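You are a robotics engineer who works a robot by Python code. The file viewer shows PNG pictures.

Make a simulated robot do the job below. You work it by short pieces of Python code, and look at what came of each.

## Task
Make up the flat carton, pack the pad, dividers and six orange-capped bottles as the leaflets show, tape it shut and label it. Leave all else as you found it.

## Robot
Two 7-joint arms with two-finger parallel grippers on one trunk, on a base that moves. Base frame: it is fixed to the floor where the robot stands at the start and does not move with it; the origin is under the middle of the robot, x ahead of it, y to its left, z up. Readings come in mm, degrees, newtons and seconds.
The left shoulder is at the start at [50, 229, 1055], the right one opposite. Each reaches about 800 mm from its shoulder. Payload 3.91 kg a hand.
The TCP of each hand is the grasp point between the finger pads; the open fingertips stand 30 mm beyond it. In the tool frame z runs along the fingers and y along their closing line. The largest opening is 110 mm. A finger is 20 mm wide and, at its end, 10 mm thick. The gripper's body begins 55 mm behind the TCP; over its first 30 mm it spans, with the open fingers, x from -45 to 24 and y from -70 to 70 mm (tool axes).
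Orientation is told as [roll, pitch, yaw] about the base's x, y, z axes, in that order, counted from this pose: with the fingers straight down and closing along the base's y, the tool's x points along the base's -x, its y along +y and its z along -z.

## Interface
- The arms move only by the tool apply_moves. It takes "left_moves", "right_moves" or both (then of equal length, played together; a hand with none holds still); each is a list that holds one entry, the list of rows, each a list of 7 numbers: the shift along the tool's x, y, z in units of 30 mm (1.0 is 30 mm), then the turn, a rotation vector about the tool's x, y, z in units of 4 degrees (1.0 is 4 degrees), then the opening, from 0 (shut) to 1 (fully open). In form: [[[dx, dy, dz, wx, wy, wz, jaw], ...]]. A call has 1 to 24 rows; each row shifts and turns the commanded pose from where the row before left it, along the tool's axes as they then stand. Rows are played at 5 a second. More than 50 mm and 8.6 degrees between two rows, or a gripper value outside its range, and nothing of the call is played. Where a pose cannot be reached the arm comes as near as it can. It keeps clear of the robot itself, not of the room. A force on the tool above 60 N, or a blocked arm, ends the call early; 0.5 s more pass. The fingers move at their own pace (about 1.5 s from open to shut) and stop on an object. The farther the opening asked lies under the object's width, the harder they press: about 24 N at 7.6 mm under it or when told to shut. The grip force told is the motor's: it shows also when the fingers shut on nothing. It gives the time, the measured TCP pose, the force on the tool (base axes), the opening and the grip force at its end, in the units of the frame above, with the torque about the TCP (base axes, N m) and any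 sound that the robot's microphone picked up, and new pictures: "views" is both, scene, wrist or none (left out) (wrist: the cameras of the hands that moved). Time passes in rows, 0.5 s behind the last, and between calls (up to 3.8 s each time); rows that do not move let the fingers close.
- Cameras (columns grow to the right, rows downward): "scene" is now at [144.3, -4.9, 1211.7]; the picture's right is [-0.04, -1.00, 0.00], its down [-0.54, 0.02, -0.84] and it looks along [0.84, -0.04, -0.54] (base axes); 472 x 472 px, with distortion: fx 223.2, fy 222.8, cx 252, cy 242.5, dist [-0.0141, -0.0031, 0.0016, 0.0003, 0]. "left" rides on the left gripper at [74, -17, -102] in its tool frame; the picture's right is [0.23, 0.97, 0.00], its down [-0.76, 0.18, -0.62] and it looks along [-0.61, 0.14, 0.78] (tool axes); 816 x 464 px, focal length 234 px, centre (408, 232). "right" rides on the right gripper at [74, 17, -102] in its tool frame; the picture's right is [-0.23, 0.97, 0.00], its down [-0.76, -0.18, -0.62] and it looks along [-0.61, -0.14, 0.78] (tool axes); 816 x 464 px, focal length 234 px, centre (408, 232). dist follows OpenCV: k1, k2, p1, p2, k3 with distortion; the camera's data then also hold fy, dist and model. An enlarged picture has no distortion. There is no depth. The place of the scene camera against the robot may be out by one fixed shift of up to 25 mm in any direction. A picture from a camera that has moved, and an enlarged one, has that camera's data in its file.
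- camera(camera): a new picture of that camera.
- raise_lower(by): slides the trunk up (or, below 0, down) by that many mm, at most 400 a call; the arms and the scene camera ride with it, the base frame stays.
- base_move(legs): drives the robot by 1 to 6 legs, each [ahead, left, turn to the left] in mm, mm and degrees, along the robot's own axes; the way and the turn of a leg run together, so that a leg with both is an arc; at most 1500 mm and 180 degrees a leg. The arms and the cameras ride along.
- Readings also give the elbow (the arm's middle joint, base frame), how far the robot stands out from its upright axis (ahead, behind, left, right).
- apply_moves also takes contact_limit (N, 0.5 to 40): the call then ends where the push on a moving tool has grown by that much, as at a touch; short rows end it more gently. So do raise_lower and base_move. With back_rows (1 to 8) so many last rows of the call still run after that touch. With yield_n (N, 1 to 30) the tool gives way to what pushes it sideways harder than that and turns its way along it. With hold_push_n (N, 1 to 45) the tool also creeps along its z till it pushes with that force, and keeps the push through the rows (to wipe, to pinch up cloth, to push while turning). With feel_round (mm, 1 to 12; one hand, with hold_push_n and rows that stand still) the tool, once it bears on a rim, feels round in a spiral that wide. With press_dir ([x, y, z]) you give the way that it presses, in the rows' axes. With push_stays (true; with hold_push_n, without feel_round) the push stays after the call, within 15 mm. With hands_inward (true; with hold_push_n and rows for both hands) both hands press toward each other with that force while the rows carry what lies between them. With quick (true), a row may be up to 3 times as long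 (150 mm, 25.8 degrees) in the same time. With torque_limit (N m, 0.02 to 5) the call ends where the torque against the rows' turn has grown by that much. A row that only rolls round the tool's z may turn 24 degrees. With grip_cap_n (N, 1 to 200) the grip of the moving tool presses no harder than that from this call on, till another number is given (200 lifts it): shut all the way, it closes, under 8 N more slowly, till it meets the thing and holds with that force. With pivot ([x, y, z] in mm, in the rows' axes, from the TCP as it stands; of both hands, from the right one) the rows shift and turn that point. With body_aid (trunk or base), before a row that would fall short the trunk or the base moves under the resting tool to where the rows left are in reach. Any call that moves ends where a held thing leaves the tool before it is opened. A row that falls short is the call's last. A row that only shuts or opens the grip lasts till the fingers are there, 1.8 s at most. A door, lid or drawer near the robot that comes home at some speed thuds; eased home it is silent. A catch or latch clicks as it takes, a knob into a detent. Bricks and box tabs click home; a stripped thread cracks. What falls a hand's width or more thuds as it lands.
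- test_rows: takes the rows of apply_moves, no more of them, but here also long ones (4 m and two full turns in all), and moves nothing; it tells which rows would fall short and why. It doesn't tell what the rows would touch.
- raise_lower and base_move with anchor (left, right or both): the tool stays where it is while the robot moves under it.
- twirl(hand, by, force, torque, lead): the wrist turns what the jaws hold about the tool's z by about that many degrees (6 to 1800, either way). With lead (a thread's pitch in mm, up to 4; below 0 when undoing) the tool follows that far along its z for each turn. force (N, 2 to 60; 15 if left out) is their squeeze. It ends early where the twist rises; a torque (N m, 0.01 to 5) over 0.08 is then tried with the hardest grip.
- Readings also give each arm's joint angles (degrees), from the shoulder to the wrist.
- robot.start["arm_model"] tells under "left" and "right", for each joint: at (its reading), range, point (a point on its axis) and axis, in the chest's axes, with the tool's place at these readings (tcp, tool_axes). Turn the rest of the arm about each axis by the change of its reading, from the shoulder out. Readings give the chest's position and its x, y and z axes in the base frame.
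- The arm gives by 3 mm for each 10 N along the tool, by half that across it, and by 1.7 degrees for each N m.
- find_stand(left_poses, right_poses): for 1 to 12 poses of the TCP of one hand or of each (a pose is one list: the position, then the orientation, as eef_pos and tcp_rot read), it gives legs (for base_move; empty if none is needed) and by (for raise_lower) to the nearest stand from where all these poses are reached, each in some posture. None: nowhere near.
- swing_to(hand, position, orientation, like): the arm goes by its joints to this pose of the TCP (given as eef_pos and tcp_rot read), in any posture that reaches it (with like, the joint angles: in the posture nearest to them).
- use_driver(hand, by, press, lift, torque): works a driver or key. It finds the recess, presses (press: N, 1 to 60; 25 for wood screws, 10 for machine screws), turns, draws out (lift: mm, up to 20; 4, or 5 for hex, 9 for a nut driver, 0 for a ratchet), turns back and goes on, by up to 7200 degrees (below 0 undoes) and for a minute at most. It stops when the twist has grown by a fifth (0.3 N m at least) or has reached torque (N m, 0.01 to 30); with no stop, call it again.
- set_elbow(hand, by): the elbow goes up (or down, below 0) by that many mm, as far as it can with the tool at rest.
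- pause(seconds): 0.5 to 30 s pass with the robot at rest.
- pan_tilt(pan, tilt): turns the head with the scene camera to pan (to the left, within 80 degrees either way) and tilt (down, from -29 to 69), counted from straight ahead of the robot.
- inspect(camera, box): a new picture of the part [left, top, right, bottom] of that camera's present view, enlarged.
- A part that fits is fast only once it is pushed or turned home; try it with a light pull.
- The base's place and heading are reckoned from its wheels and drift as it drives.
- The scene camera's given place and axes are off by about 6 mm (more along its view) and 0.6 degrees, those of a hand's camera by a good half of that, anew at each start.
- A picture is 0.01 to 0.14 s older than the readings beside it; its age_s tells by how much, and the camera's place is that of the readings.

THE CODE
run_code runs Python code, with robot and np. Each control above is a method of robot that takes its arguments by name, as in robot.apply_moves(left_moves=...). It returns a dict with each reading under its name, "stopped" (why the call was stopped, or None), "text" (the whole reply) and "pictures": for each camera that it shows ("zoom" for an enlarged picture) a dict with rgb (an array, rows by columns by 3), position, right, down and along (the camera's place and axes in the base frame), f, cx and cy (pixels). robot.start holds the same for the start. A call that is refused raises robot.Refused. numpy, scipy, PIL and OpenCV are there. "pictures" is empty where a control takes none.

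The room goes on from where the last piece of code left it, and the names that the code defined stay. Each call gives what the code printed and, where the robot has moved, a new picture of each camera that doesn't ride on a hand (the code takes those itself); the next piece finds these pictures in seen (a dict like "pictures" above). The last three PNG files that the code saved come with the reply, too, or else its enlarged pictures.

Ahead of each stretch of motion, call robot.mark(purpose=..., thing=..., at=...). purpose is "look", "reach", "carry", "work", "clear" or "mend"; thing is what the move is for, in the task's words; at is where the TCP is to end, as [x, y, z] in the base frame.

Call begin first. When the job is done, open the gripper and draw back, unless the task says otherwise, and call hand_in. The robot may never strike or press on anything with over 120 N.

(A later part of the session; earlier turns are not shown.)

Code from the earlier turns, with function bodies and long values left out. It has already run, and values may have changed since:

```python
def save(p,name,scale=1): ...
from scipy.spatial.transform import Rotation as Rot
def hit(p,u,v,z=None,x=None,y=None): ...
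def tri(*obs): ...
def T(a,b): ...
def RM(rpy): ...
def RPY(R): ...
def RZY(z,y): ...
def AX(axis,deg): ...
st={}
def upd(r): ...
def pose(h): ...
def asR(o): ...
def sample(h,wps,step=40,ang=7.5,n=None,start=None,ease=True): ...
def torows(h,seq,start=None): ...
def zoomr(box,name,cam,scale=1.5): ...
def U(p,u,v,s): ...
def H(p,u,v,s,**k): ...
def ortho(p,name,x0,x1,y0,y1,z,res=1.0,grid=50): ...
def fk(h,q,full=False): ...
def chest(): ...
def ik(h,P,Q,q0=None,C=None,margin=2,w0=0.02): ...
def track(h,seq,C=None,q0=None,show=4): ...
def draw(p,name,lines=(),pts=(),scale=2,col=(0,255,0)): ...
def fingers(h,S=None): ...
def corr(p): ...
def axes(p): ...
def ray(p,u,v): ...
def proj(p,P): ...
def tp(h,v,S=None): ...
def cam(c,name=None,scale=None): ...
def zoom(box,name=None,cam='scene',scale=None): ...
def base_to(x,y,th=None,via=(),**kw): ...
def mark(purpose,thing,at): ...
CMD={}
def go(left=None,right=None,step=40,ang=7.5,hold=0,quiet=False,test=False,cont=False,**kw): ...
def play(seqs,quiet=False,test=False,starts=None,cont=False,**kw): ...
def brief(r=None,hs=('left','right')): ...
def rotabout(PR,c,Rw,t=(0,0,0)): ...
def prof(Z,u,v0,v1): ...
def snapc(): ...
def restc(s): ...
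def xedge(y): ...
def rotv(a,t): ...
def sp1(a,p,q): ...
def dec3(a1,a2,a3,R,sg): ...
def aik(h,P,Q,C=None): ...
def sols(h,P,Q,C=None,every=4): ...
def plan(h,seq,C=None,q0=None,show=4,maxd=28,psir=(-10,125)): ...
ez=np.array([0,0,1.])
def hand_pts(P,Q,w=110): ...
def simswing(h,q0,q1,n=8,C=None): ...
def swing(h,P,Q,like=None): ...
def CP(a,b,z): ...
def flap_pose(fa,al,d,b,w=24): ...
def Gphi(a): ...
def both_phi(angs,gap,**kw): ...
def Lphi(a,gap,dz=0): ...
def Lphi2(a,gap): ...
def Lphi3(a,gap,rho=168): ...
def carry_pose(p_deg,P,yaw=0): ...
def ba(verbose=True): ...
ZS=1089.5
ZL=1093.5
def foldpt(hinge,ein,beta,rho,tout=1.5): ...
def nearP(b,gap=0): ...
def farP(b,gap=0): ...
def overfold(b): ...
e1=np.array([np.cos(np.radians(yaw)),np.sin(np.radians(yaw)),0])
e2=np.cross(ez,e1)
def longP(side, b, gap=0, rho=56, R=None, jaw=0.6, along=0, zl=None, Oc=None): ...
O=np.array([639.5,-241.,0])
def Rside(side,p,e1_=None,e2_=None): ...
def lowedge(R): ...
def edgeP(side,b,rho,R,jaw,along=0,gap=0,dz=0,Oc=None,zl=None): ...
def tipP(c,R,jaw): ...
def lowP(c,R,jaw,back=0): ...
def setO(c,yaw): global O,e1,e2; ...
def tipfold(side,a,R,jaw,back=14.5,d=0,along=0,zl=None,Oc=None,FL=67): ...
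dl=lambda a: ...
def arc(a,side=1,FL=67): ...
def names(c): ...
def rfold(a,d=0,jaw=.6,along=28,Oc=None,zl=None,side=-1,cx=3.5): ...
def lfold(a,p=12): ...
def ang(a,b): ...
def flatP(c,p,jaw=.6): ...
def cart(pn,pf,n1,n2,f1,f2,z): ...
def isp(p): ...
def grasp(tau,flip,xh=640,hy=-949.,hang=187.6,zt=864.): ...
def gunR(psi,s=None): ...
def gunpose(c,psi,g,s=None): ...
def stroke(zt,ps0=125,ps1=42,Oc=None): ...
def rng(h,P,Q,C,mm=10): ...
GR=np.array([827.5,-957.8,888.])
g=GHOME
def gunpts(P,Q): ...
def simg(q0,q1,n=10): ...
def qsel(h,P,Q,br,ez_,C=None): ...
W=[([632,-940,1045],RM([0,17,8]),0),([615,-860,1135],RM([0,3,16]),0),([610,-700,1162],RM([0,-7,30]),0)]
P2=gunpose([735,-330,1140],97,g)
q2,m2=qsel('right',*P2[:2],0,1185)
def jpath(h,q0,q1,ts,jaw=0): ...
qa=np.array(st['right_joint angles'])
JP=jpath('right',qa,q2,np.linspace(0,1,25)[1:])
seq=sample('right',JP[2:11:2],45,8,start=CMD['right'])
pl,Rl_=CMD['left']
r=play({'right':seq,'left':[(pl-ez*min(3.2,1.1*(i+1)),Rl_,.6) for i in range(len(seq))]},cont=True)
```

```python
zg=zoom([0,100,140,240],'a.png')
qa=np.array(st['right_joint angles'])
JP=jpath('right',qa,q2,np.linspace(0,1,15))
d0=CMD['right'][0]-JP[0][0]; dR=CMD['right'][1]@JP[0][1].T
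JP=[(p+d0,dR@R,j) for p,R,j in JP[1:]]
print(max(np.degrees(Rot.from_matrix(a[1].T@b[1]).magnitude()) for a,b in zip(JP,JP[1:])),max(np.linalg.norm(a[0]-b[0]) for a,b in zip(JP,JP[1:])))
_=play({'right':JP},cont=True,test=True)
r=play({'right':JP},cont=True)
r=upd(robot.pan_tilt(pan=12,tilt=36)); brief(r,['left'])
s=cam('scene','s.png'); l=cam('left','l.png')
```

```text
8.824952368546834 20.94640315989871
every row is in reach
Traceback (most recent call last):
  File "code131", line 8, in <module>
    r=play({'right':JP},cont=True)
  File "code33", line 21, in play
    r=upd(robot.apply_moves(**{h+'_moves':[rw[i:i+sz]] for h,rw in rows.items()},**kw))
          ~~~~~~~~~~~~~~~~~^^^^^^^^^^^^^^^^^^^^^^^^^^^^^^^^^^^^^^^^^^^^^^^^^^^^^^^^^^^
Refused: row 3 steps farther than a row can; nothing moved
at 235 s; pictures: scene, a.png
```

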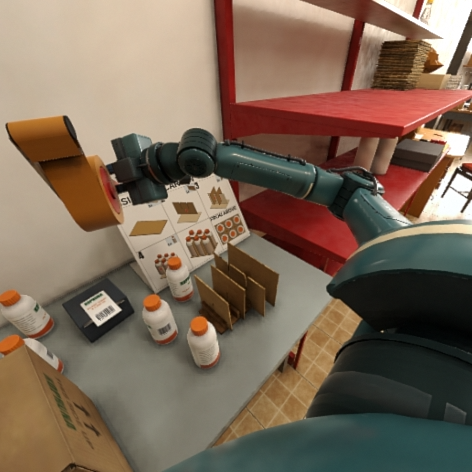

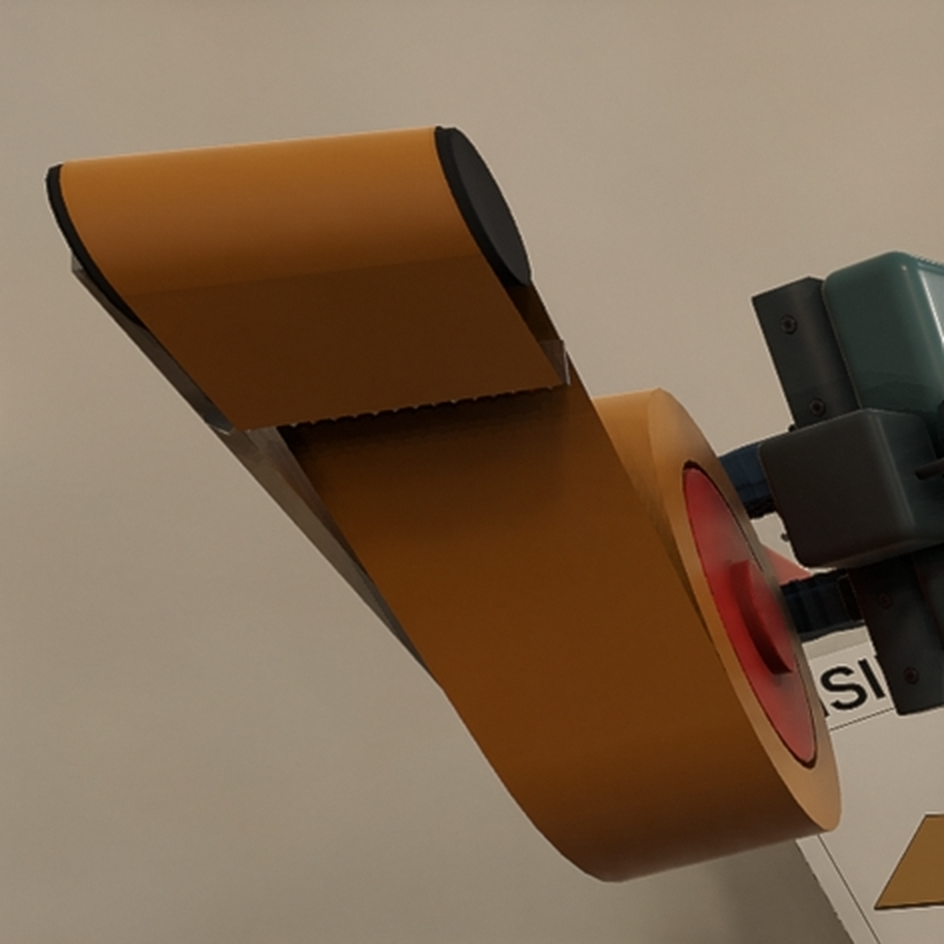

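```python
JP=jpath('right',qa,q2,np.linspace(0,1,17))
JP=[(p+d0,dR@R,j) for p,R,j in JP[1:]]
r=play({'right':JP},cont=True)
r=upd(robot.pan_tilt(pan=12,tilt=36)); brief(r,['left'])
s=cam('scene','s.png'); l=cam('left','l.png')
```

```text
right p [765.3, -336.6, 1329.4] rot [178.6, 57.3, 91.5] F [0.3, 0.0, -4.5] M [-0.07, 0.1, 0.0] w 22.0 g 23.7 elb [593, -729, 1164] q [68, 28, -65, 91, 16, 39, -111]
left p [613.9, -240.4, 1105.2] rot [-5.1, 89.2, 87.7] F [0.3, -0.6, 11.0] M [-0.05, 0.06, 0.0] w 66.2 g 0.1 elb [396, 150, 1173] q [30, 74, -56, 123, -13, 41, -107]
at 240 s; pictures: scene, s.png, l.png
```

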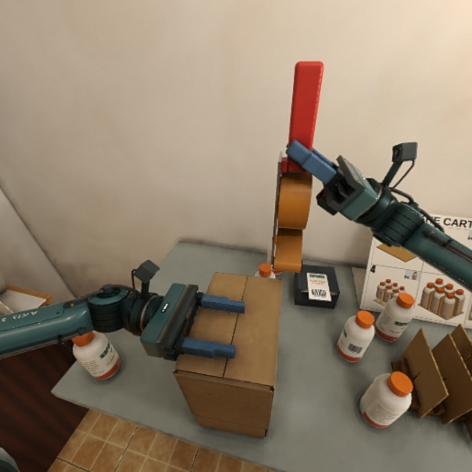

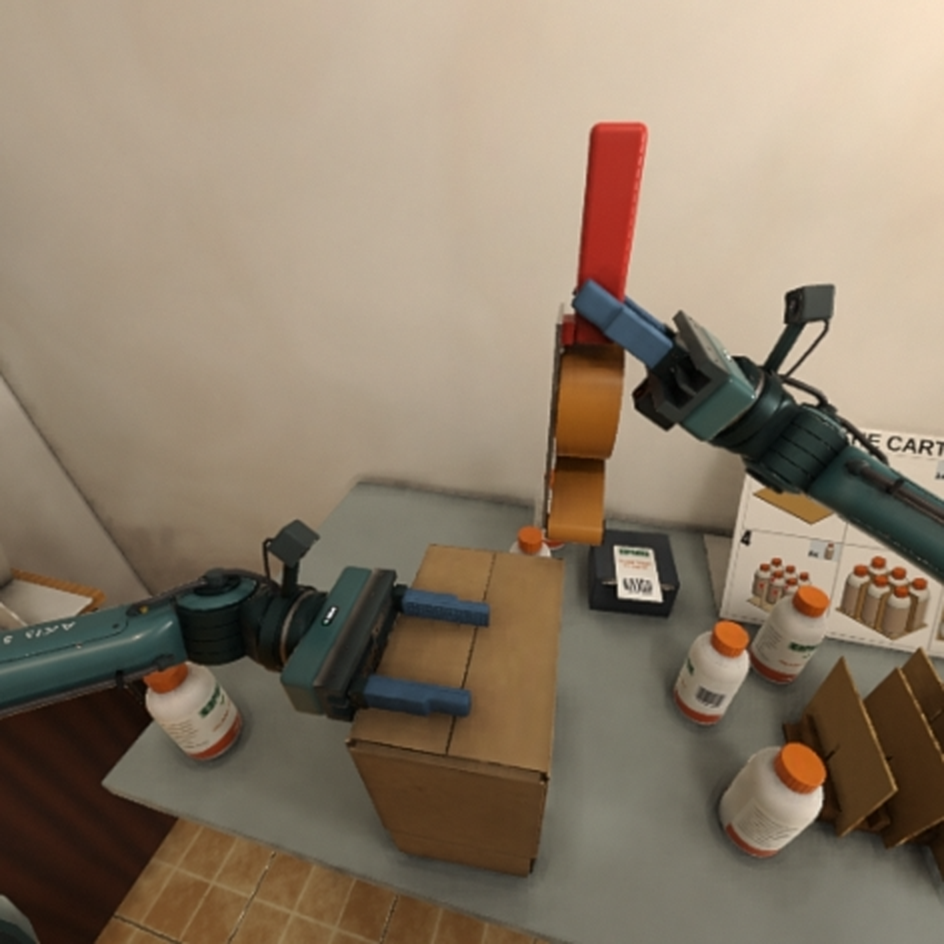

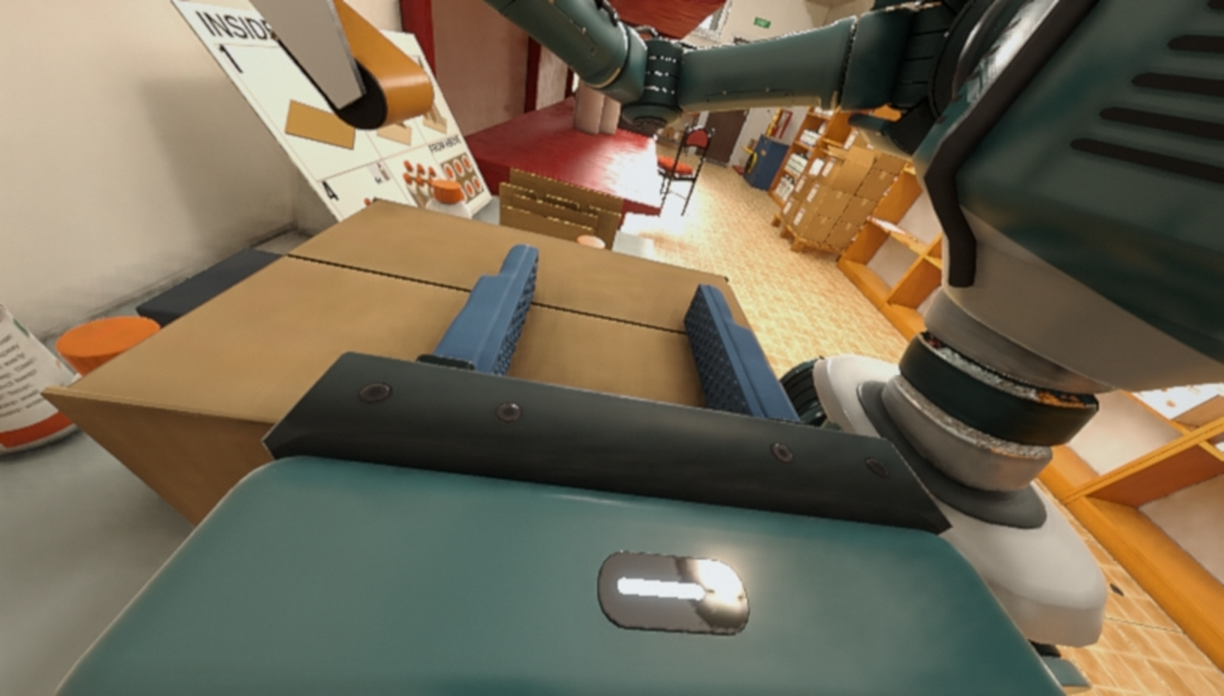

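```python
def g2w(pts,PQ=None):
    P,Q=PQ or pose('right'); return (np.atleast_2d(pts)-g[0])@g[1]@Q.T+P
def gunlines(PQ=None):
    th=np.linspace(0,2*np.pi,25); L=[]
    for z in(-25.5,25.5): L.append(g2w(GR+np.c_[12*np.cos(th),12*np.sin(th),z+0*th],PQ))
    for z in(-24,24): L.append(g2w(np.array([712.3,-911.8,888])+np.c_[54.5*np.cos(th),54.5*np.sin(th),z+0*th],PQ))
    L.append(g2w(GR+np.array([[-16,24.5,-25],[-16,24.5,25]]),PQ))
    return L
def boxlines(zt=1095,zb=926,Oc=None,hl=101.8,hw=69.5):
    Oc=O if Oc is None else Oc
    f=lambda a,b,z:Oc+e1*a+e2*b+ez*z
    return [[f(a*hl,b*hw,z) for a,b in((1,1),(1,-1),(-1,-1),(-1,1),(1,1))] for z in(zt,zb)]+[[f(a*hl,b*hw,z) for z in(zt,zb)] for a in(1,-1) for b in(1,-1)]+[[f(-hl,0,zt),f(hl,0,zt)]]
za=zoom([235,150,365,280],'a.png'); draw(za,'a.png',gunlines(),scale=2)
zb=zoom([160,0,360,110],'b.png','left'); draw(zb,'b.png',gunlines(),scale=1.5)
zc=zoom([165,262,305,402],'c.png')
```

```text
at 240 s; pictures: a.png, b.png, c.png
```

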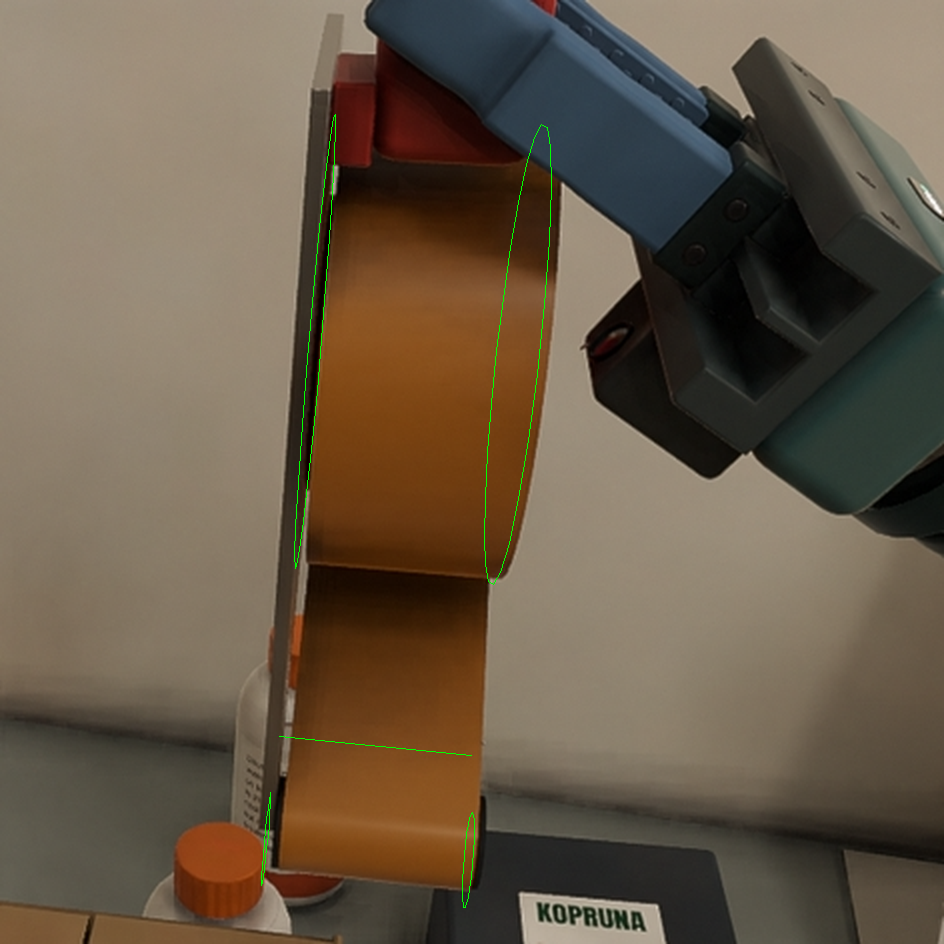

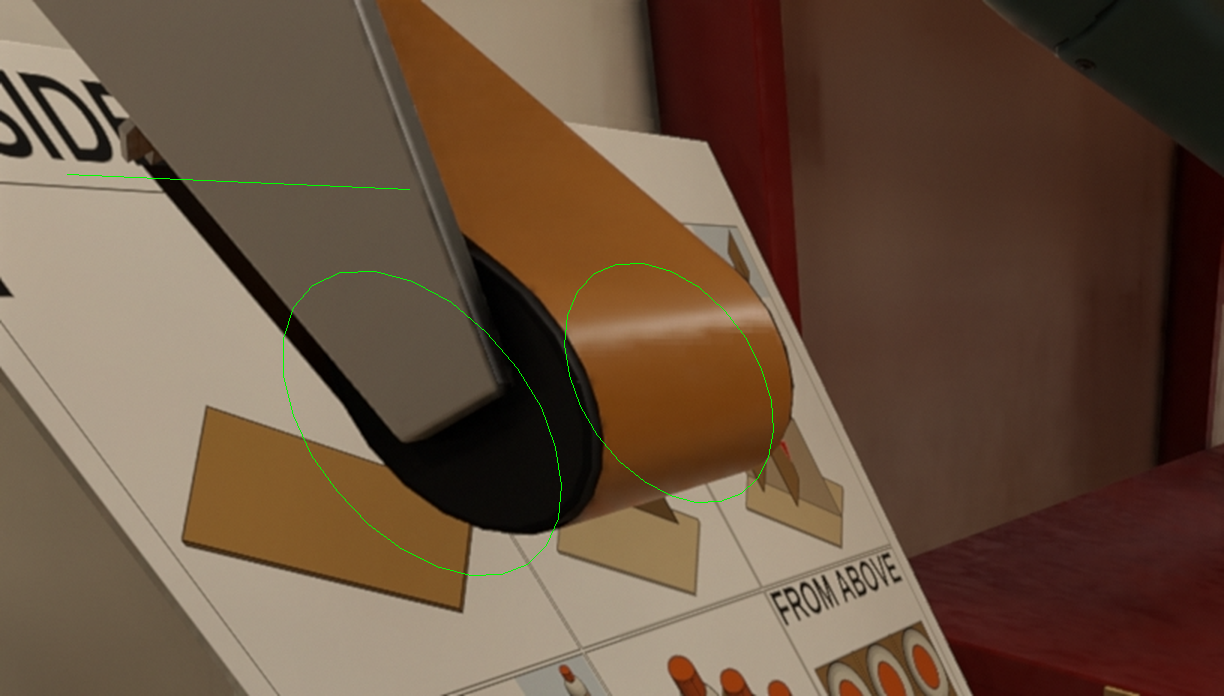

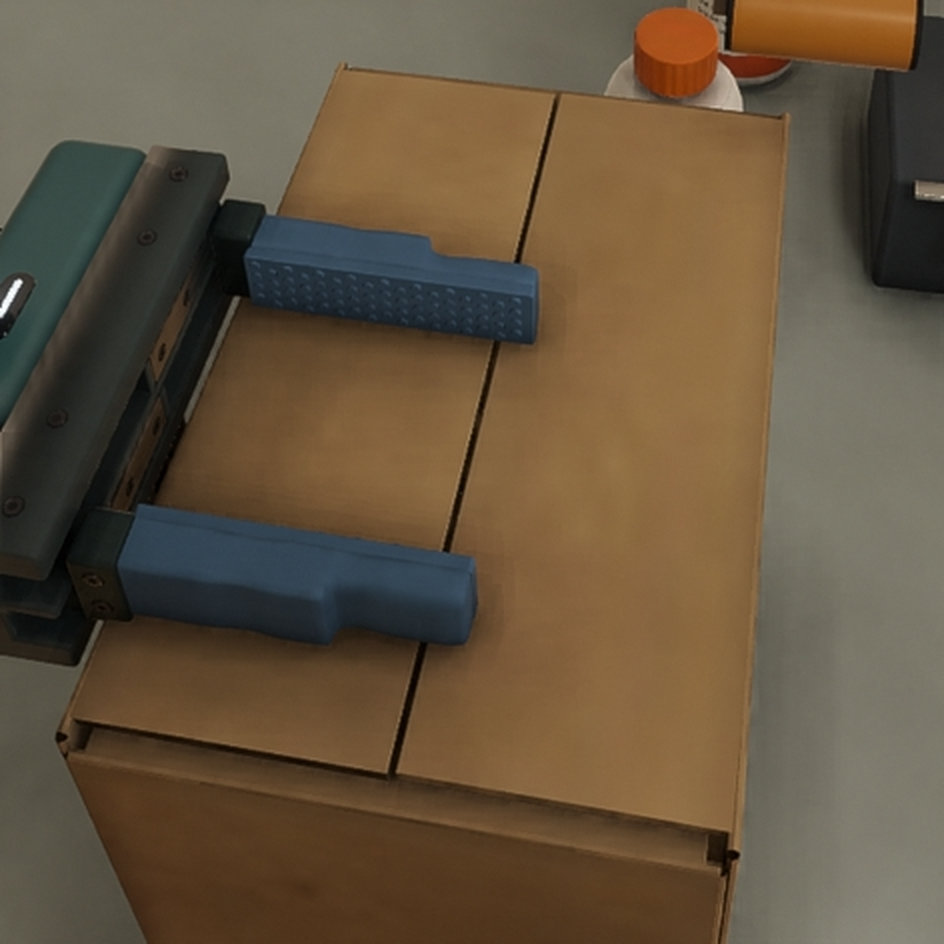

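```python
cart(zc,zc,(62,738),(734,855),(343,66),(786,116),ZL)
print(H(zc,393,775,2,z=1095),H(zc,558,94,2,z=1095),H(zc,70,757,2,z=ZS),H(zc,722,877,2,z=ZS))
print(tp('left',(-10,-33,30)),H(zc,533,343,2,z=1095),tp('left',(-10,43,30)),tp('left',(-10,-43,30)),H(zc,466,644,2,z=1095))
print(H(l,283,256,1.5,z=1095),H(l,47,393,1.5,z=1094.5),H(l,375,200,1.5,z=1094.5),H(l,727,279,1.5,z=1094.5))
GR=np.array([824.5,-957.5,890.5])
draw(za,'a.png',gunlines(),scale=2); draw(zb,'b.png',gunlines(),scale=1.5)
```

```text
[ 538.6 -193.9 1093.5] [ 545.  -331.  1093.5] [ 736.5 -185.6 1094.5] [ 742.6 -322.  1094.5]
centre [ 640.7 -258.1 1094. ] long 2.40 2.60 short 2.68 2.58 skew -0.13
[ 544.9 -262.6 1095. ] [ 737.5 -253.6 1095. ] [ 537.  -195.6 1089.5] [ 542.3 -329.3 1089.5]
[ 648.3 -268.6 1094.8] [ 649.5 -266.6 1095. ] [ 572.4 -272.3 1094.7] [ 658.3 -268.1 1094.8] [ 572.8 -270.  1095. ]
[ 733.8 -255.5 1095. ] [ 732.3 -187.8 1094.5] [ 738.2 -321.7 1094.5] [ 544.6 -330.3 1094.5]
at 240 s; pictures: a.png, b.png
```

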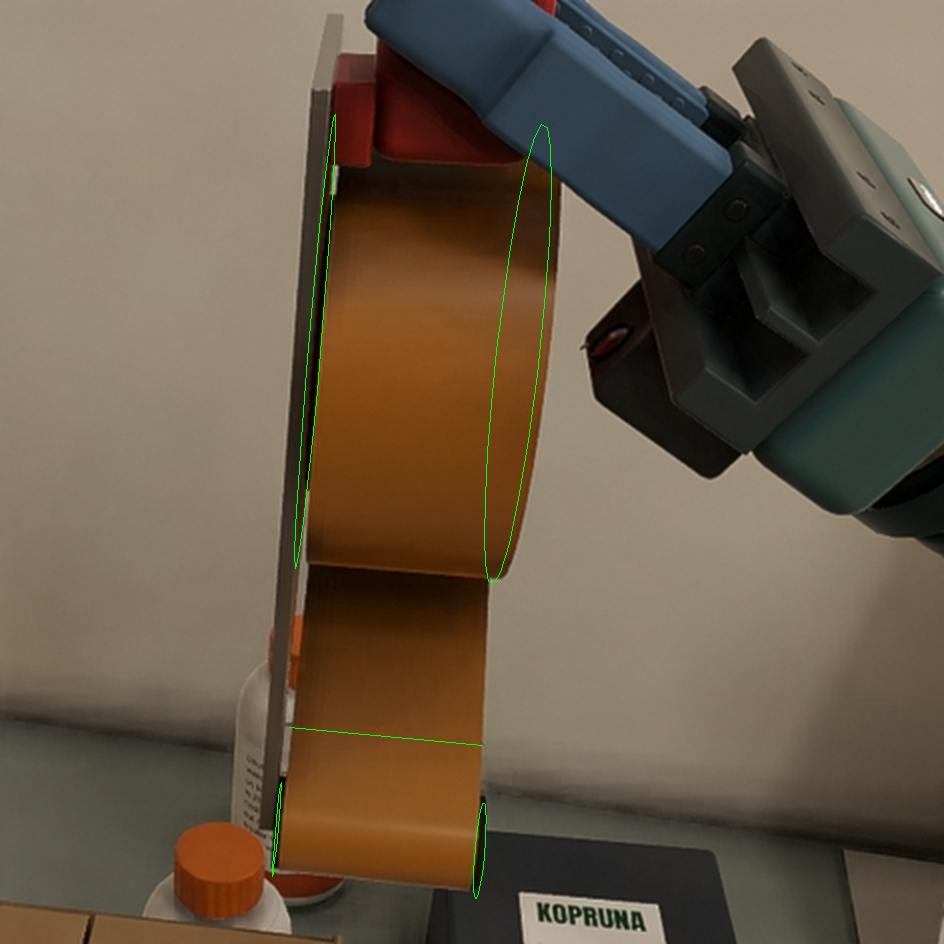

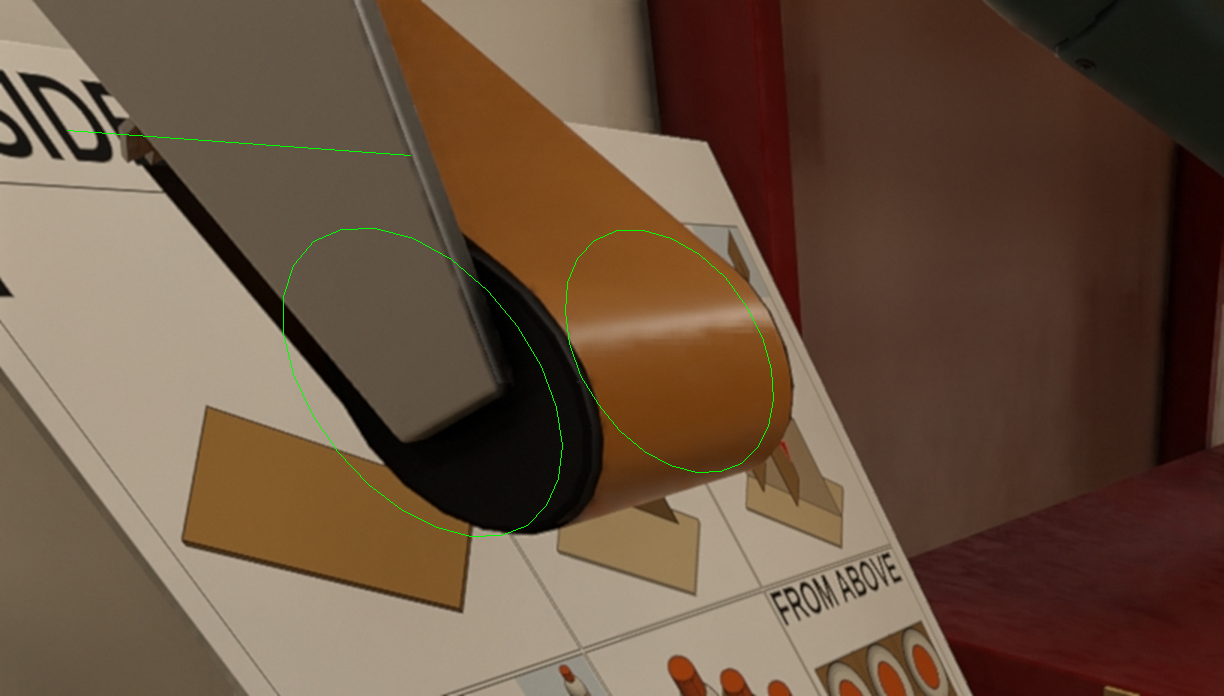

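```python
setO((640.7,-258.3),2.5)
def gp(x,z,psi,y=0): return gunpose(O+e1*x+e2*y+ez*z,psi,g)
def roller():
    c=g2w(GR)[0]; return np.array([(c-O)@e1,(c-O)@e2,c[2]])
def rep():
    P,Q=pose('right'); Qg=Q@g[1].T; a=-Qg[:,0]; F=np.array(st['right_contact_force'])-np.array([0,0,-4.3])
    print('roller',roller(),'psi %.1f'%np.degrees(np.arctan2(a[2],-a@e1)),'axis',np.array([Qg[:,2]@e1,Qg[:,2]@ez])*57.3,'F-w',np.array([F@e1,F@e2,F[2]]))
rep()
W=[gp(130,1125,112),gp(130,1075,124),gp(124,1050,127)]
seq=sample('right',W,25,7)
pl,Rl_=CMD['left']
_=play({'right':seq+[gp(110,1050,127)]},test=True)
mark('work','tape',gp(113,1050,127)[0])
r=play({'right':seq+[seq[-1]]*2,'left':[(pl-ez*min(2.2,.6*(i+1)),Rl_,.6) for i in range(len(seq)+2)]},cont='left'); rep()
F0=np.array(st['right_contact_force']); M0=np.array(st['right_moment'])
r=play({'right':[gp(x,1050,127) for x in(121,118,115,112,109,106,103)]},cont=True,contact_limit=4); rep(); brief(None,['left'])
```

```text
roller [  88.5  -75.  1141.6] psi 97.2 axis [0.1 0.1] F-w [-0.2  0.1 -0.9]
every row is in reach
right p [886.9, -259.3, 1195.7] rot [-134.4, 47.5, 129.5] F [0.2, -0.9, -4.5] M [-0.03, -0.06, -0.01] w 22.0 g 24.1 elb [614, -614, 1135] q [66, 6, -73, 53, 21, 44, -98]
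left p [613.8, -240.4, 1105.0] rot [-7.6, 89.3, 85.1] F [1.5, 0.9, 18.4] M [0.08, 0.17, -0.01] w 66.2 g 0.0 elb [391, 153, 1173] q [30, 74, -55, 123, -13, 41, -107]
roller [ 124.9   -2.9 1048.3] psi 126.8 axis [0.  0.2] F-w [ 0.2 -0.9 -0.2]
STOPPED: stopped in row 7 (right hand): the force on the tool changed by as much as was asked; the commanded pose now l
  > heard: rip
right p [874.1, -259.4, 1196.3] rot [-135.0, 47.7, 128.7] F [1.7, -0.6, -3.7] M [-0.03, -0.28, 0.02] w 22.0 g 24.2 elb [610, -624, 1130] q [64, 8, -72, 58, 21, 42, -100]
roller [ 113.3   -1.5 1048. ] psi 126.4 axis [-0.3  0.1] F-w [ 1.7 -0.7  0.6]
left p [613.3, -240.5, 1107.7] rot [-4.6, 89.3, 88.1] F [0.7, 1.6, 5.3] M [-0.05, 0.04, 0.0] w 66.2 g 0.1 elb [390, 153, 1174] q [30, 74, -55, 124, -13, 41, -106]
at 245 s; pictures: scene
```

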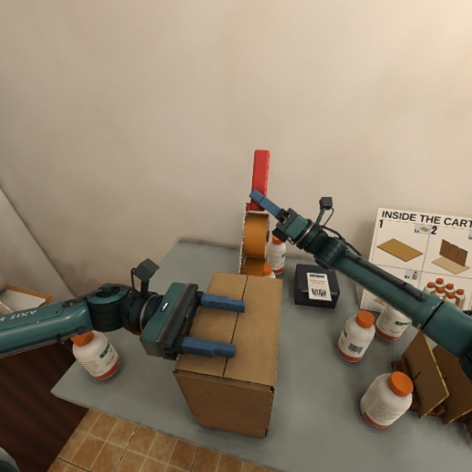

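```python
print(r['text'])
za=zoom([205,190,305,290],'a.png'); zb=zoom([60,0,400,195],'b.png','left'); rr=cam('right','r.png')
```

```text
time_s: 244.7
left_eef_pos: [613.3, -240.5, 1107.7]
left_tcp_rot: [-4.6, 89.3, 88.1]
left_contact_force: [0.7, 1.6, 5.3]
left_moment: [-0.05, 0.04, 0.0]
left_width: 66.2
left_gripper_force: 0.1
left_joint angles: [30.5, 73.9, -55.2, 123.7, -13.0, 40.9, -106.4]
left_elbow: [390.4, 153.3, 1174.5]
right_eef_pos: [874.1, -259.4, 1196.3]
right_tcp_rot: [-135.0, 47.7, 128.7]
right_contact_force: [1.7, -0.6, -3.7]
right_moment: [-0.03, -0.28, 0.02]
right_width: 22.0
right_gripper_force: 24.2
right_joint angles: [64.1, 8.5, -71.8, 58.3, 20.9, 41.5, -100.1]
right_elbow: [609.5, -624.4, 1130.4]
right joints allow a turn about the tool's z of: [290.0, -100.0]
trunk travel left (down, up): [-477.0, 26.0]
robot x, y, heading: [280.0, -373.4, -0.1]
stands out: [641.0, 295.0, 591.0, 328.0]
chest position: [280.0, -370.4, 1257.2]
chest axes: [[1.0, -0.0014, -0.0003], [0.0014, 1.0, 0.0], [0.0003, 0.0, 1.0]]
head pan, tilt: [11.9, 36.0]
heard: rip
stopped in row 7 (right hand): the force on the tool changed by as much as was asked; the commanded pose now lies on the row's line, as far along as the tool got
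at 245 s; pictures: a.png, b.png, r.png
```

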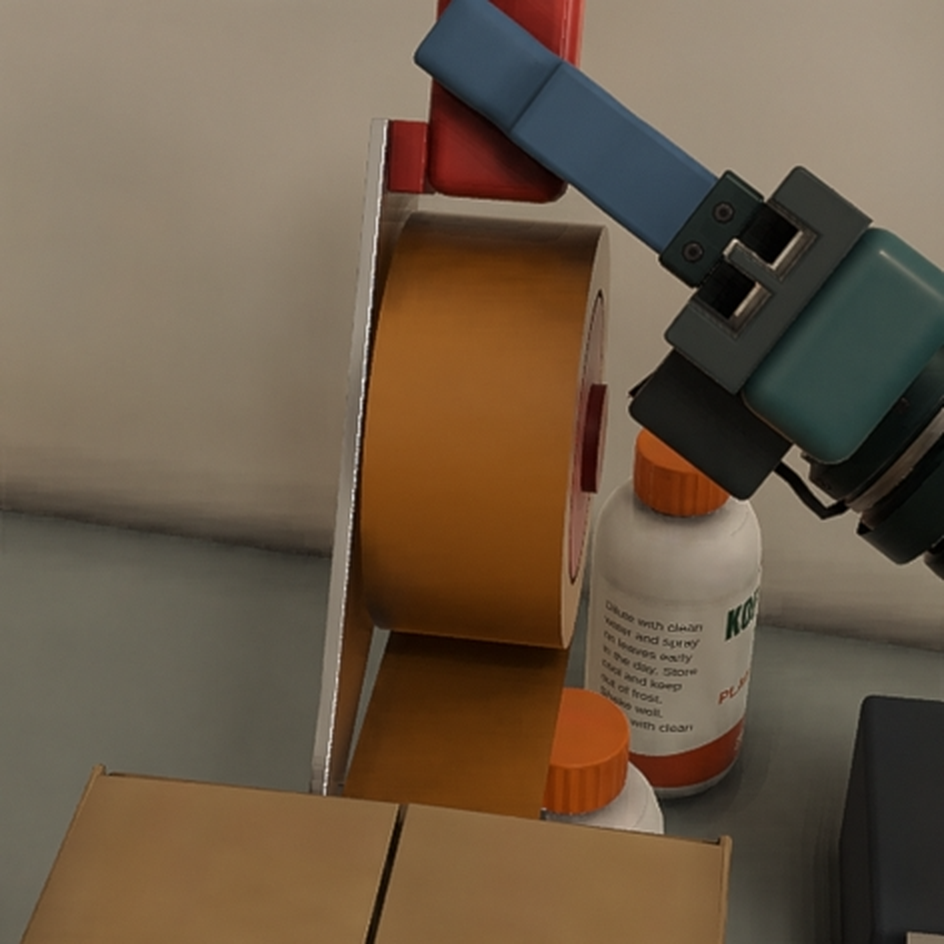

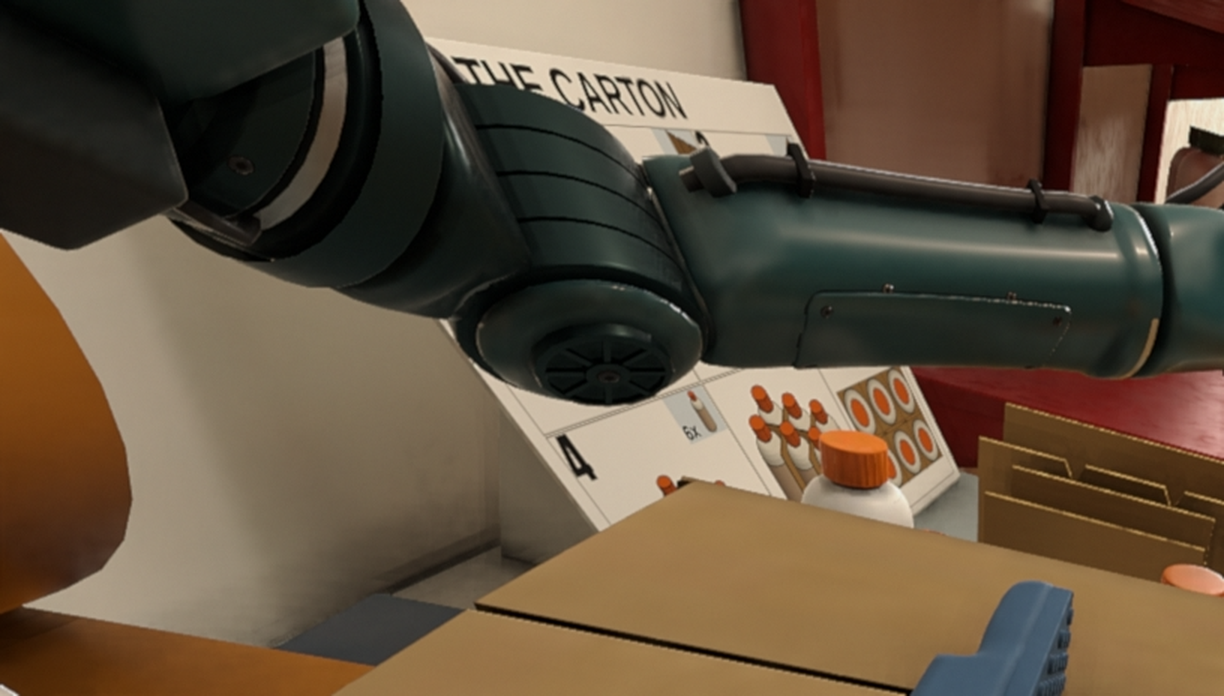

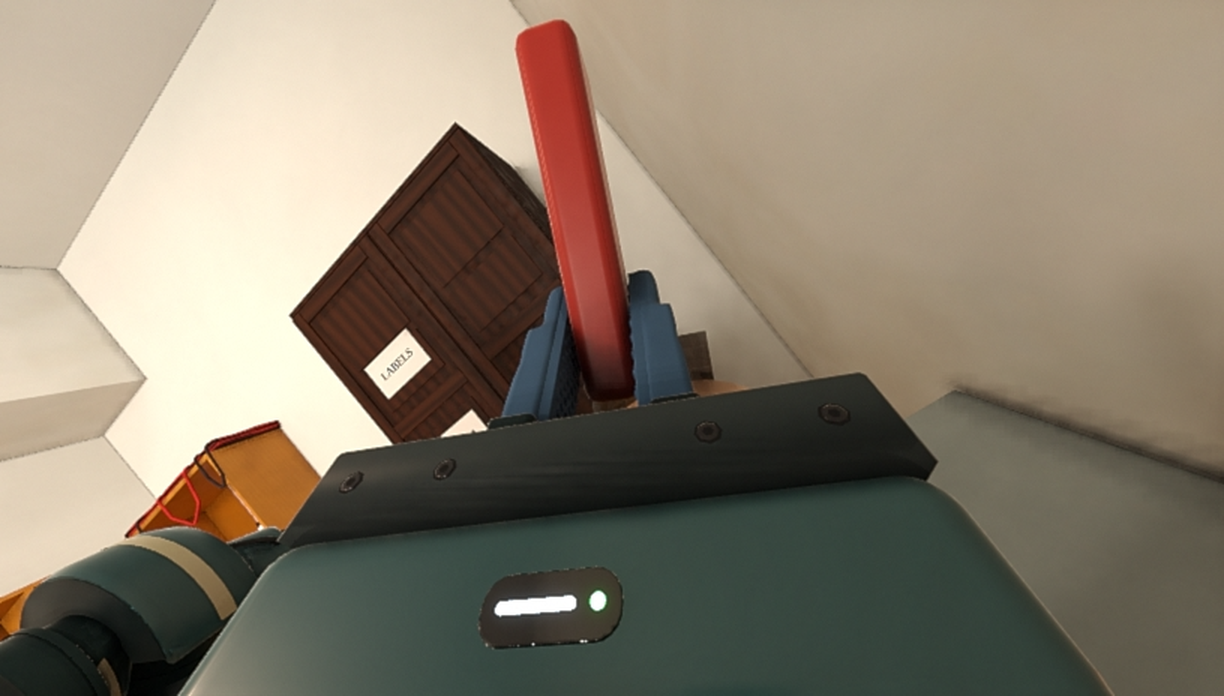

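```python
def resync(h,k=(.32,.32,.3),w=0):
    p,R=pose(h); F=np.array(st[h+'_contact_force'])+np.array([0,0,w]); CMD[h]=(p-R@((R.T@F)*np.array(k)),R)
resync('left'); pl,Rl_=CMD['left']; print(pl)
CMD['right']=gp(112,1048,126.5,y=-1.5)[:2]
pr,Rr_=CMD['right']
sr=[gp(x,z,126.5,y=-1) for x,z in((112,1048),(111,1048),(108.5,1048),(106.5,1048),(106.5,1052),(106.5,1057),(106.5,1063),(106.5,1063),(106.5,1063))]
sl=[(pl-ez*min(6.5,3.3*(i+1)),Rl_,.6) for i in range(len(sr))]
r=play({'right':sr,'left':sl},cont=True); rep()
```

```text
[ 613.1 -241.  1106. ]
  > heard: rip
right p [868.6, -261.1, 1211.5] rot [-136.0, 48.3, 128.2] F [4.7, 0.0, -4.6] M [-0.05, -0.76, 0.02] w 22.2 g 24.5 elb [611, -628, 1132] q [65, 9, -71, 61, 21, 40, -100]
left p [613.4, -241.3, 1105.0] rot [-8.3, 89.3, 84.3] F [0.4, 0.4, 19.5] M [0.13, 0.14, 0.0] w 66.2 g 0.0 elb [394, 154, 1172] q [30, 74, -55, 123, -13, 41, -106]
roller [ 110.    -3.7 1061.3] psi 125.5 axis [-0.1  0.2] F-w [ 4.7 -0.2 -0.3]
at 247 s; pictures: scene
```

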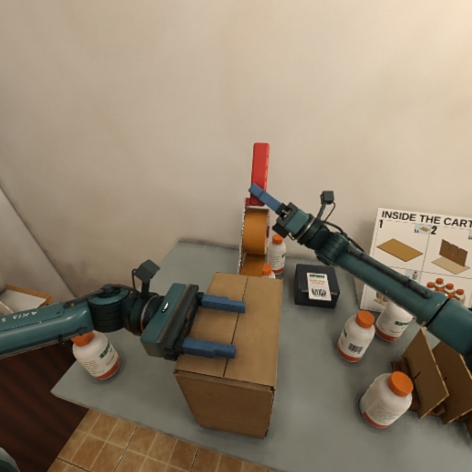

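```python
pth=[(106.5,1070,126.5,-.5),(106.5,1078,126,0),(106.5,1086,125,.5),(105.5,1093,124,1),(103,1099,122,1.5),(99,1103,120,1.5),(94,1105,118,1.5),(87,1105.3,116,1.5),(78,1105.3,113,1.5),(68,1105.3,110,1.5),(58,1105.3,107,1.5),(50,1105.3,105,1.5)]
sr=[gp(*p) for p in pth]; sr+=[sr[-1]]*2
r=play({'right':sr},cont=True); rep(); brief(None,['left'])
zc=zoom([185,225,305,345],'c.png'); l=cam('left','l.png')
```

```text
> heard: rip
right p [747.8, -263.3, 1289.0] rot [-166.2, 56.3, 103.9] F [0.3, -0.1, -4.2] M [-0.03, 0.04, -0.01] w 22.0 g 23.6 elb [599, -678, 1118] q [61, 18, -65, 92, 16, 28, -115]
roller [  47.4    0.3 1107.8] psi 105.6 axis [-0.2 -0.1] F-w [ 0.3 -0.1  0.1]
left p [613.3, -241.3, 1105.0] rot [-8.3, 89.3, 84.2] F [0.2, 0.6, 18.9] M [0.17, 0.16, -0.09] w 66.2 g 0.0 elb [394, 154, 1172] q [30, 74, -55, 123, -13, 41, -106]
at 249 s; pictures: scene, c.png, l.png
```

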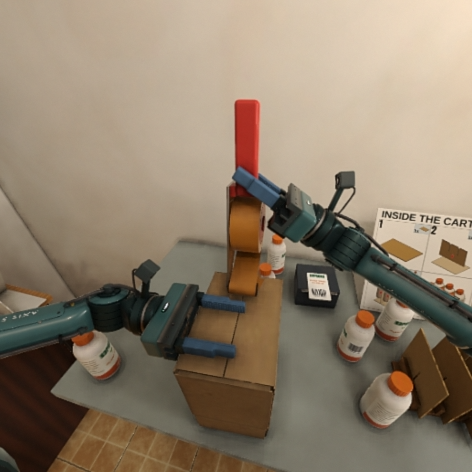

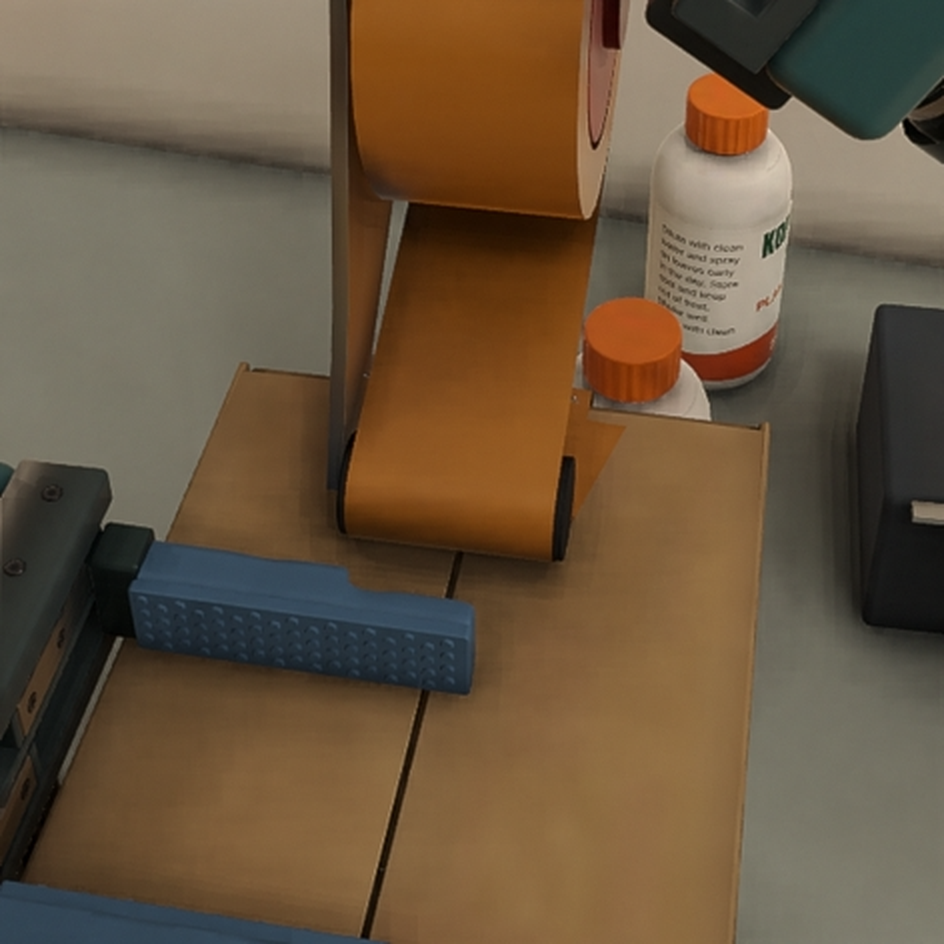

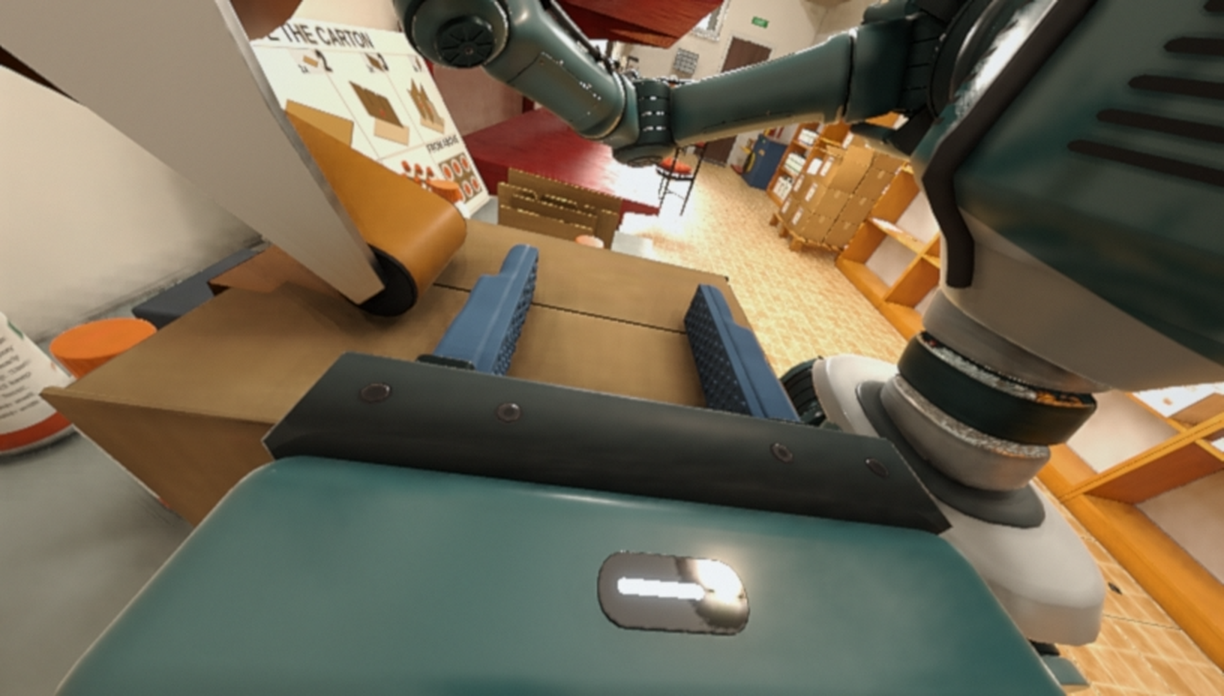

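```python
zb=zoom([110,130,330,255],'b.png','left'); za=zoom([235,258,285,308],'a.png')
```

```text
at 249 s; pictures: b.png, a.png
```

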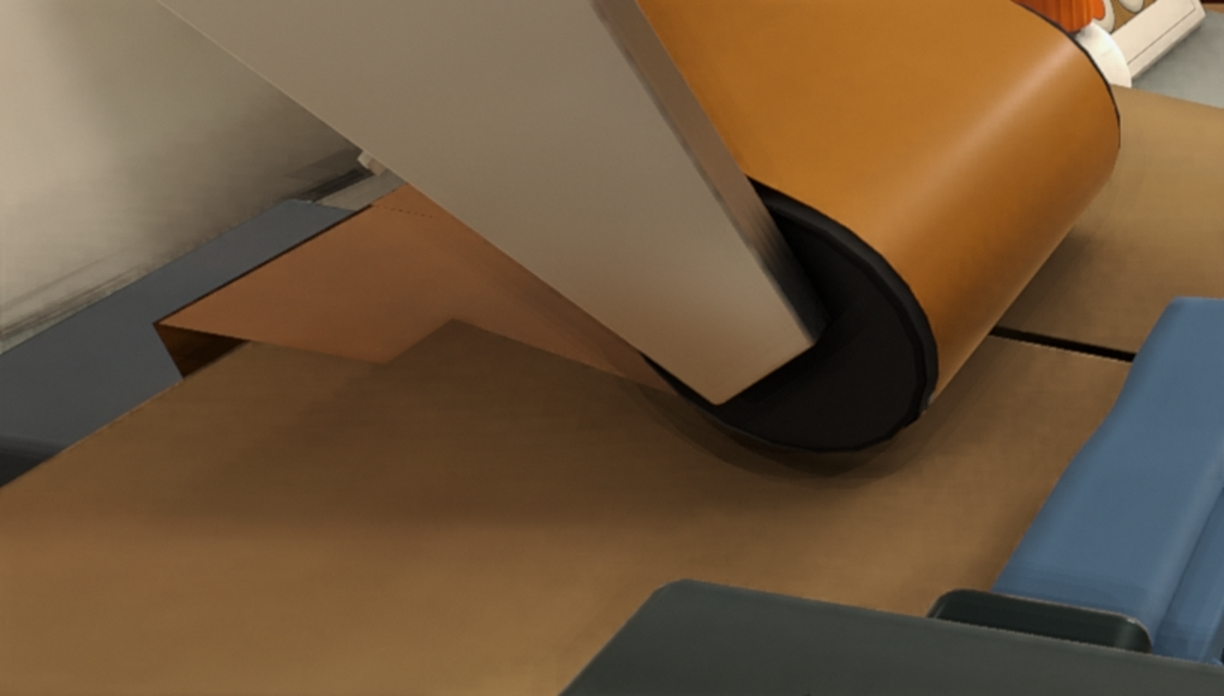

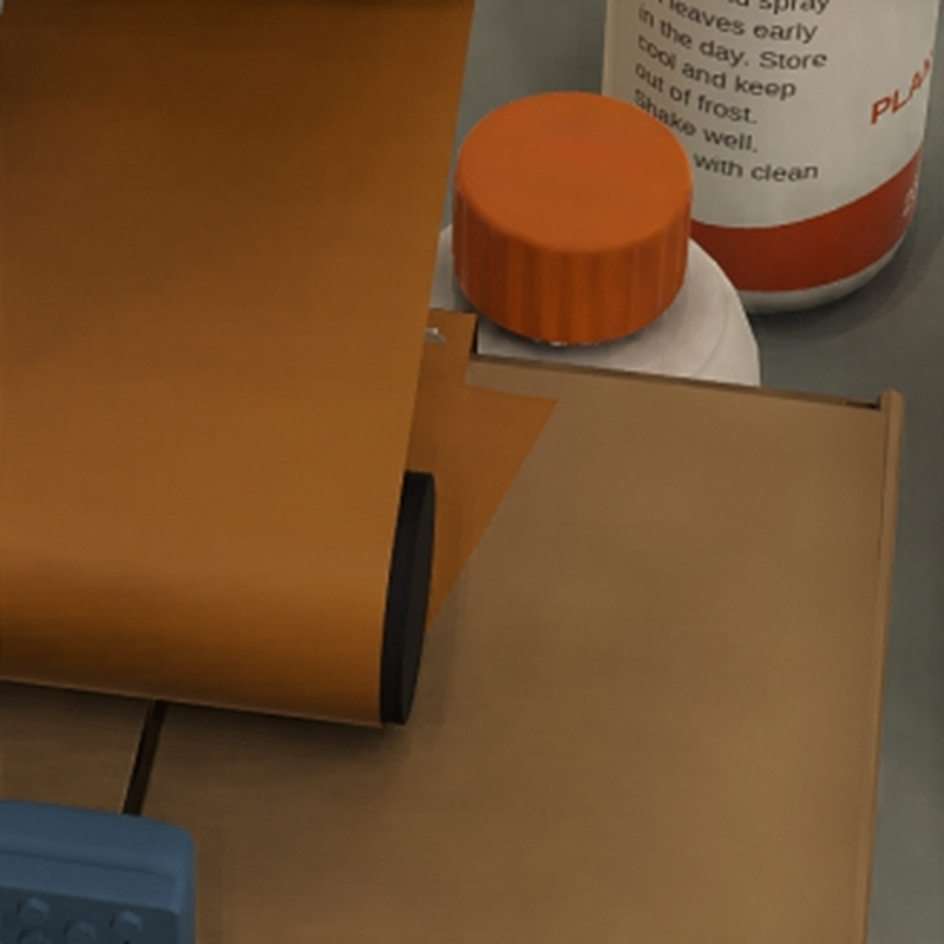

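```python
def rep():
    P,Q=pose('right'); Qg=Q@g[1].T; a=-Qg[:,0]; F=np.array(st['right_contact_force'])+np.array([0,0,4.4])
    com=g2w([690,-925,884])[0]; M=np.array(st['right_moment'])*1000-np.cross(com-P,[0,0,-4.4]); c=g2w(GR)[0]; M=M+np.cross(P-c,F)
    print('roller',roller(),'psi %.1f'%np.degrees(np.arctan2(a[2],-a@e1)),'axis',np.array([Qg[:,2]@e1,Qg[:,2]@ez])*57.3,'F-w',np.array([F@e1,F@e2,F[2]]),'M at roller',np.round([M@e1,M@e2,M[2]]))
rep()
mark('mend','tape',gp(86,1105,106)[0])
sr=[gp(x,z,105.5,1.5) for x,z in((60,1107),(74,1107),(86,1106.5),(87,1104.5),(87,1103),(87,1101.5),(87,1100.5),(87,1100.5),(87,1100.5))]
r=play({'right':sr},cont=True); rep(); brief(None,['left'])
zb=zoom([110,130,330,255],'b.png','left'); za=zoom([225,250,295,320],'a.png')
```

```text
roller [  47.4    0.3 1107.8] psi 105.6 axis [-0.2 -0.1] F-w [ 0.3 -0.1  0.2] M at roller [ 60.  47. -14.]
right p [787.9, -260.4, 1285.5] rot [-164.4, 56.0, 105.4] F [0.9, 0.5, 3.1] M [-0.04, 0.32, -0.02] w 22.0 g 24.0 elb [607, -658, 1135] q [64, 15, -66, 81, 15, 34, -111]
roller [  84.3    1.7 1105.4] psi 106.6 axis [-0.2 -0.2] F-w [0.9 0.5 7.5] M at roller [-115.  -13.   18.]
left p [613.3, -241.3, 1104.9] rot [-8.0, 89.2, 84.6] F [2.0, 0.6, 18.4] M [0.17, 0.16, -0.08] w 66.2 g 0.0 elb [394, 154, 1172] q [30, 74, -55, 123, -13, 41, -106]
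at 251 s; pictures: scene, b.png, a.png
```

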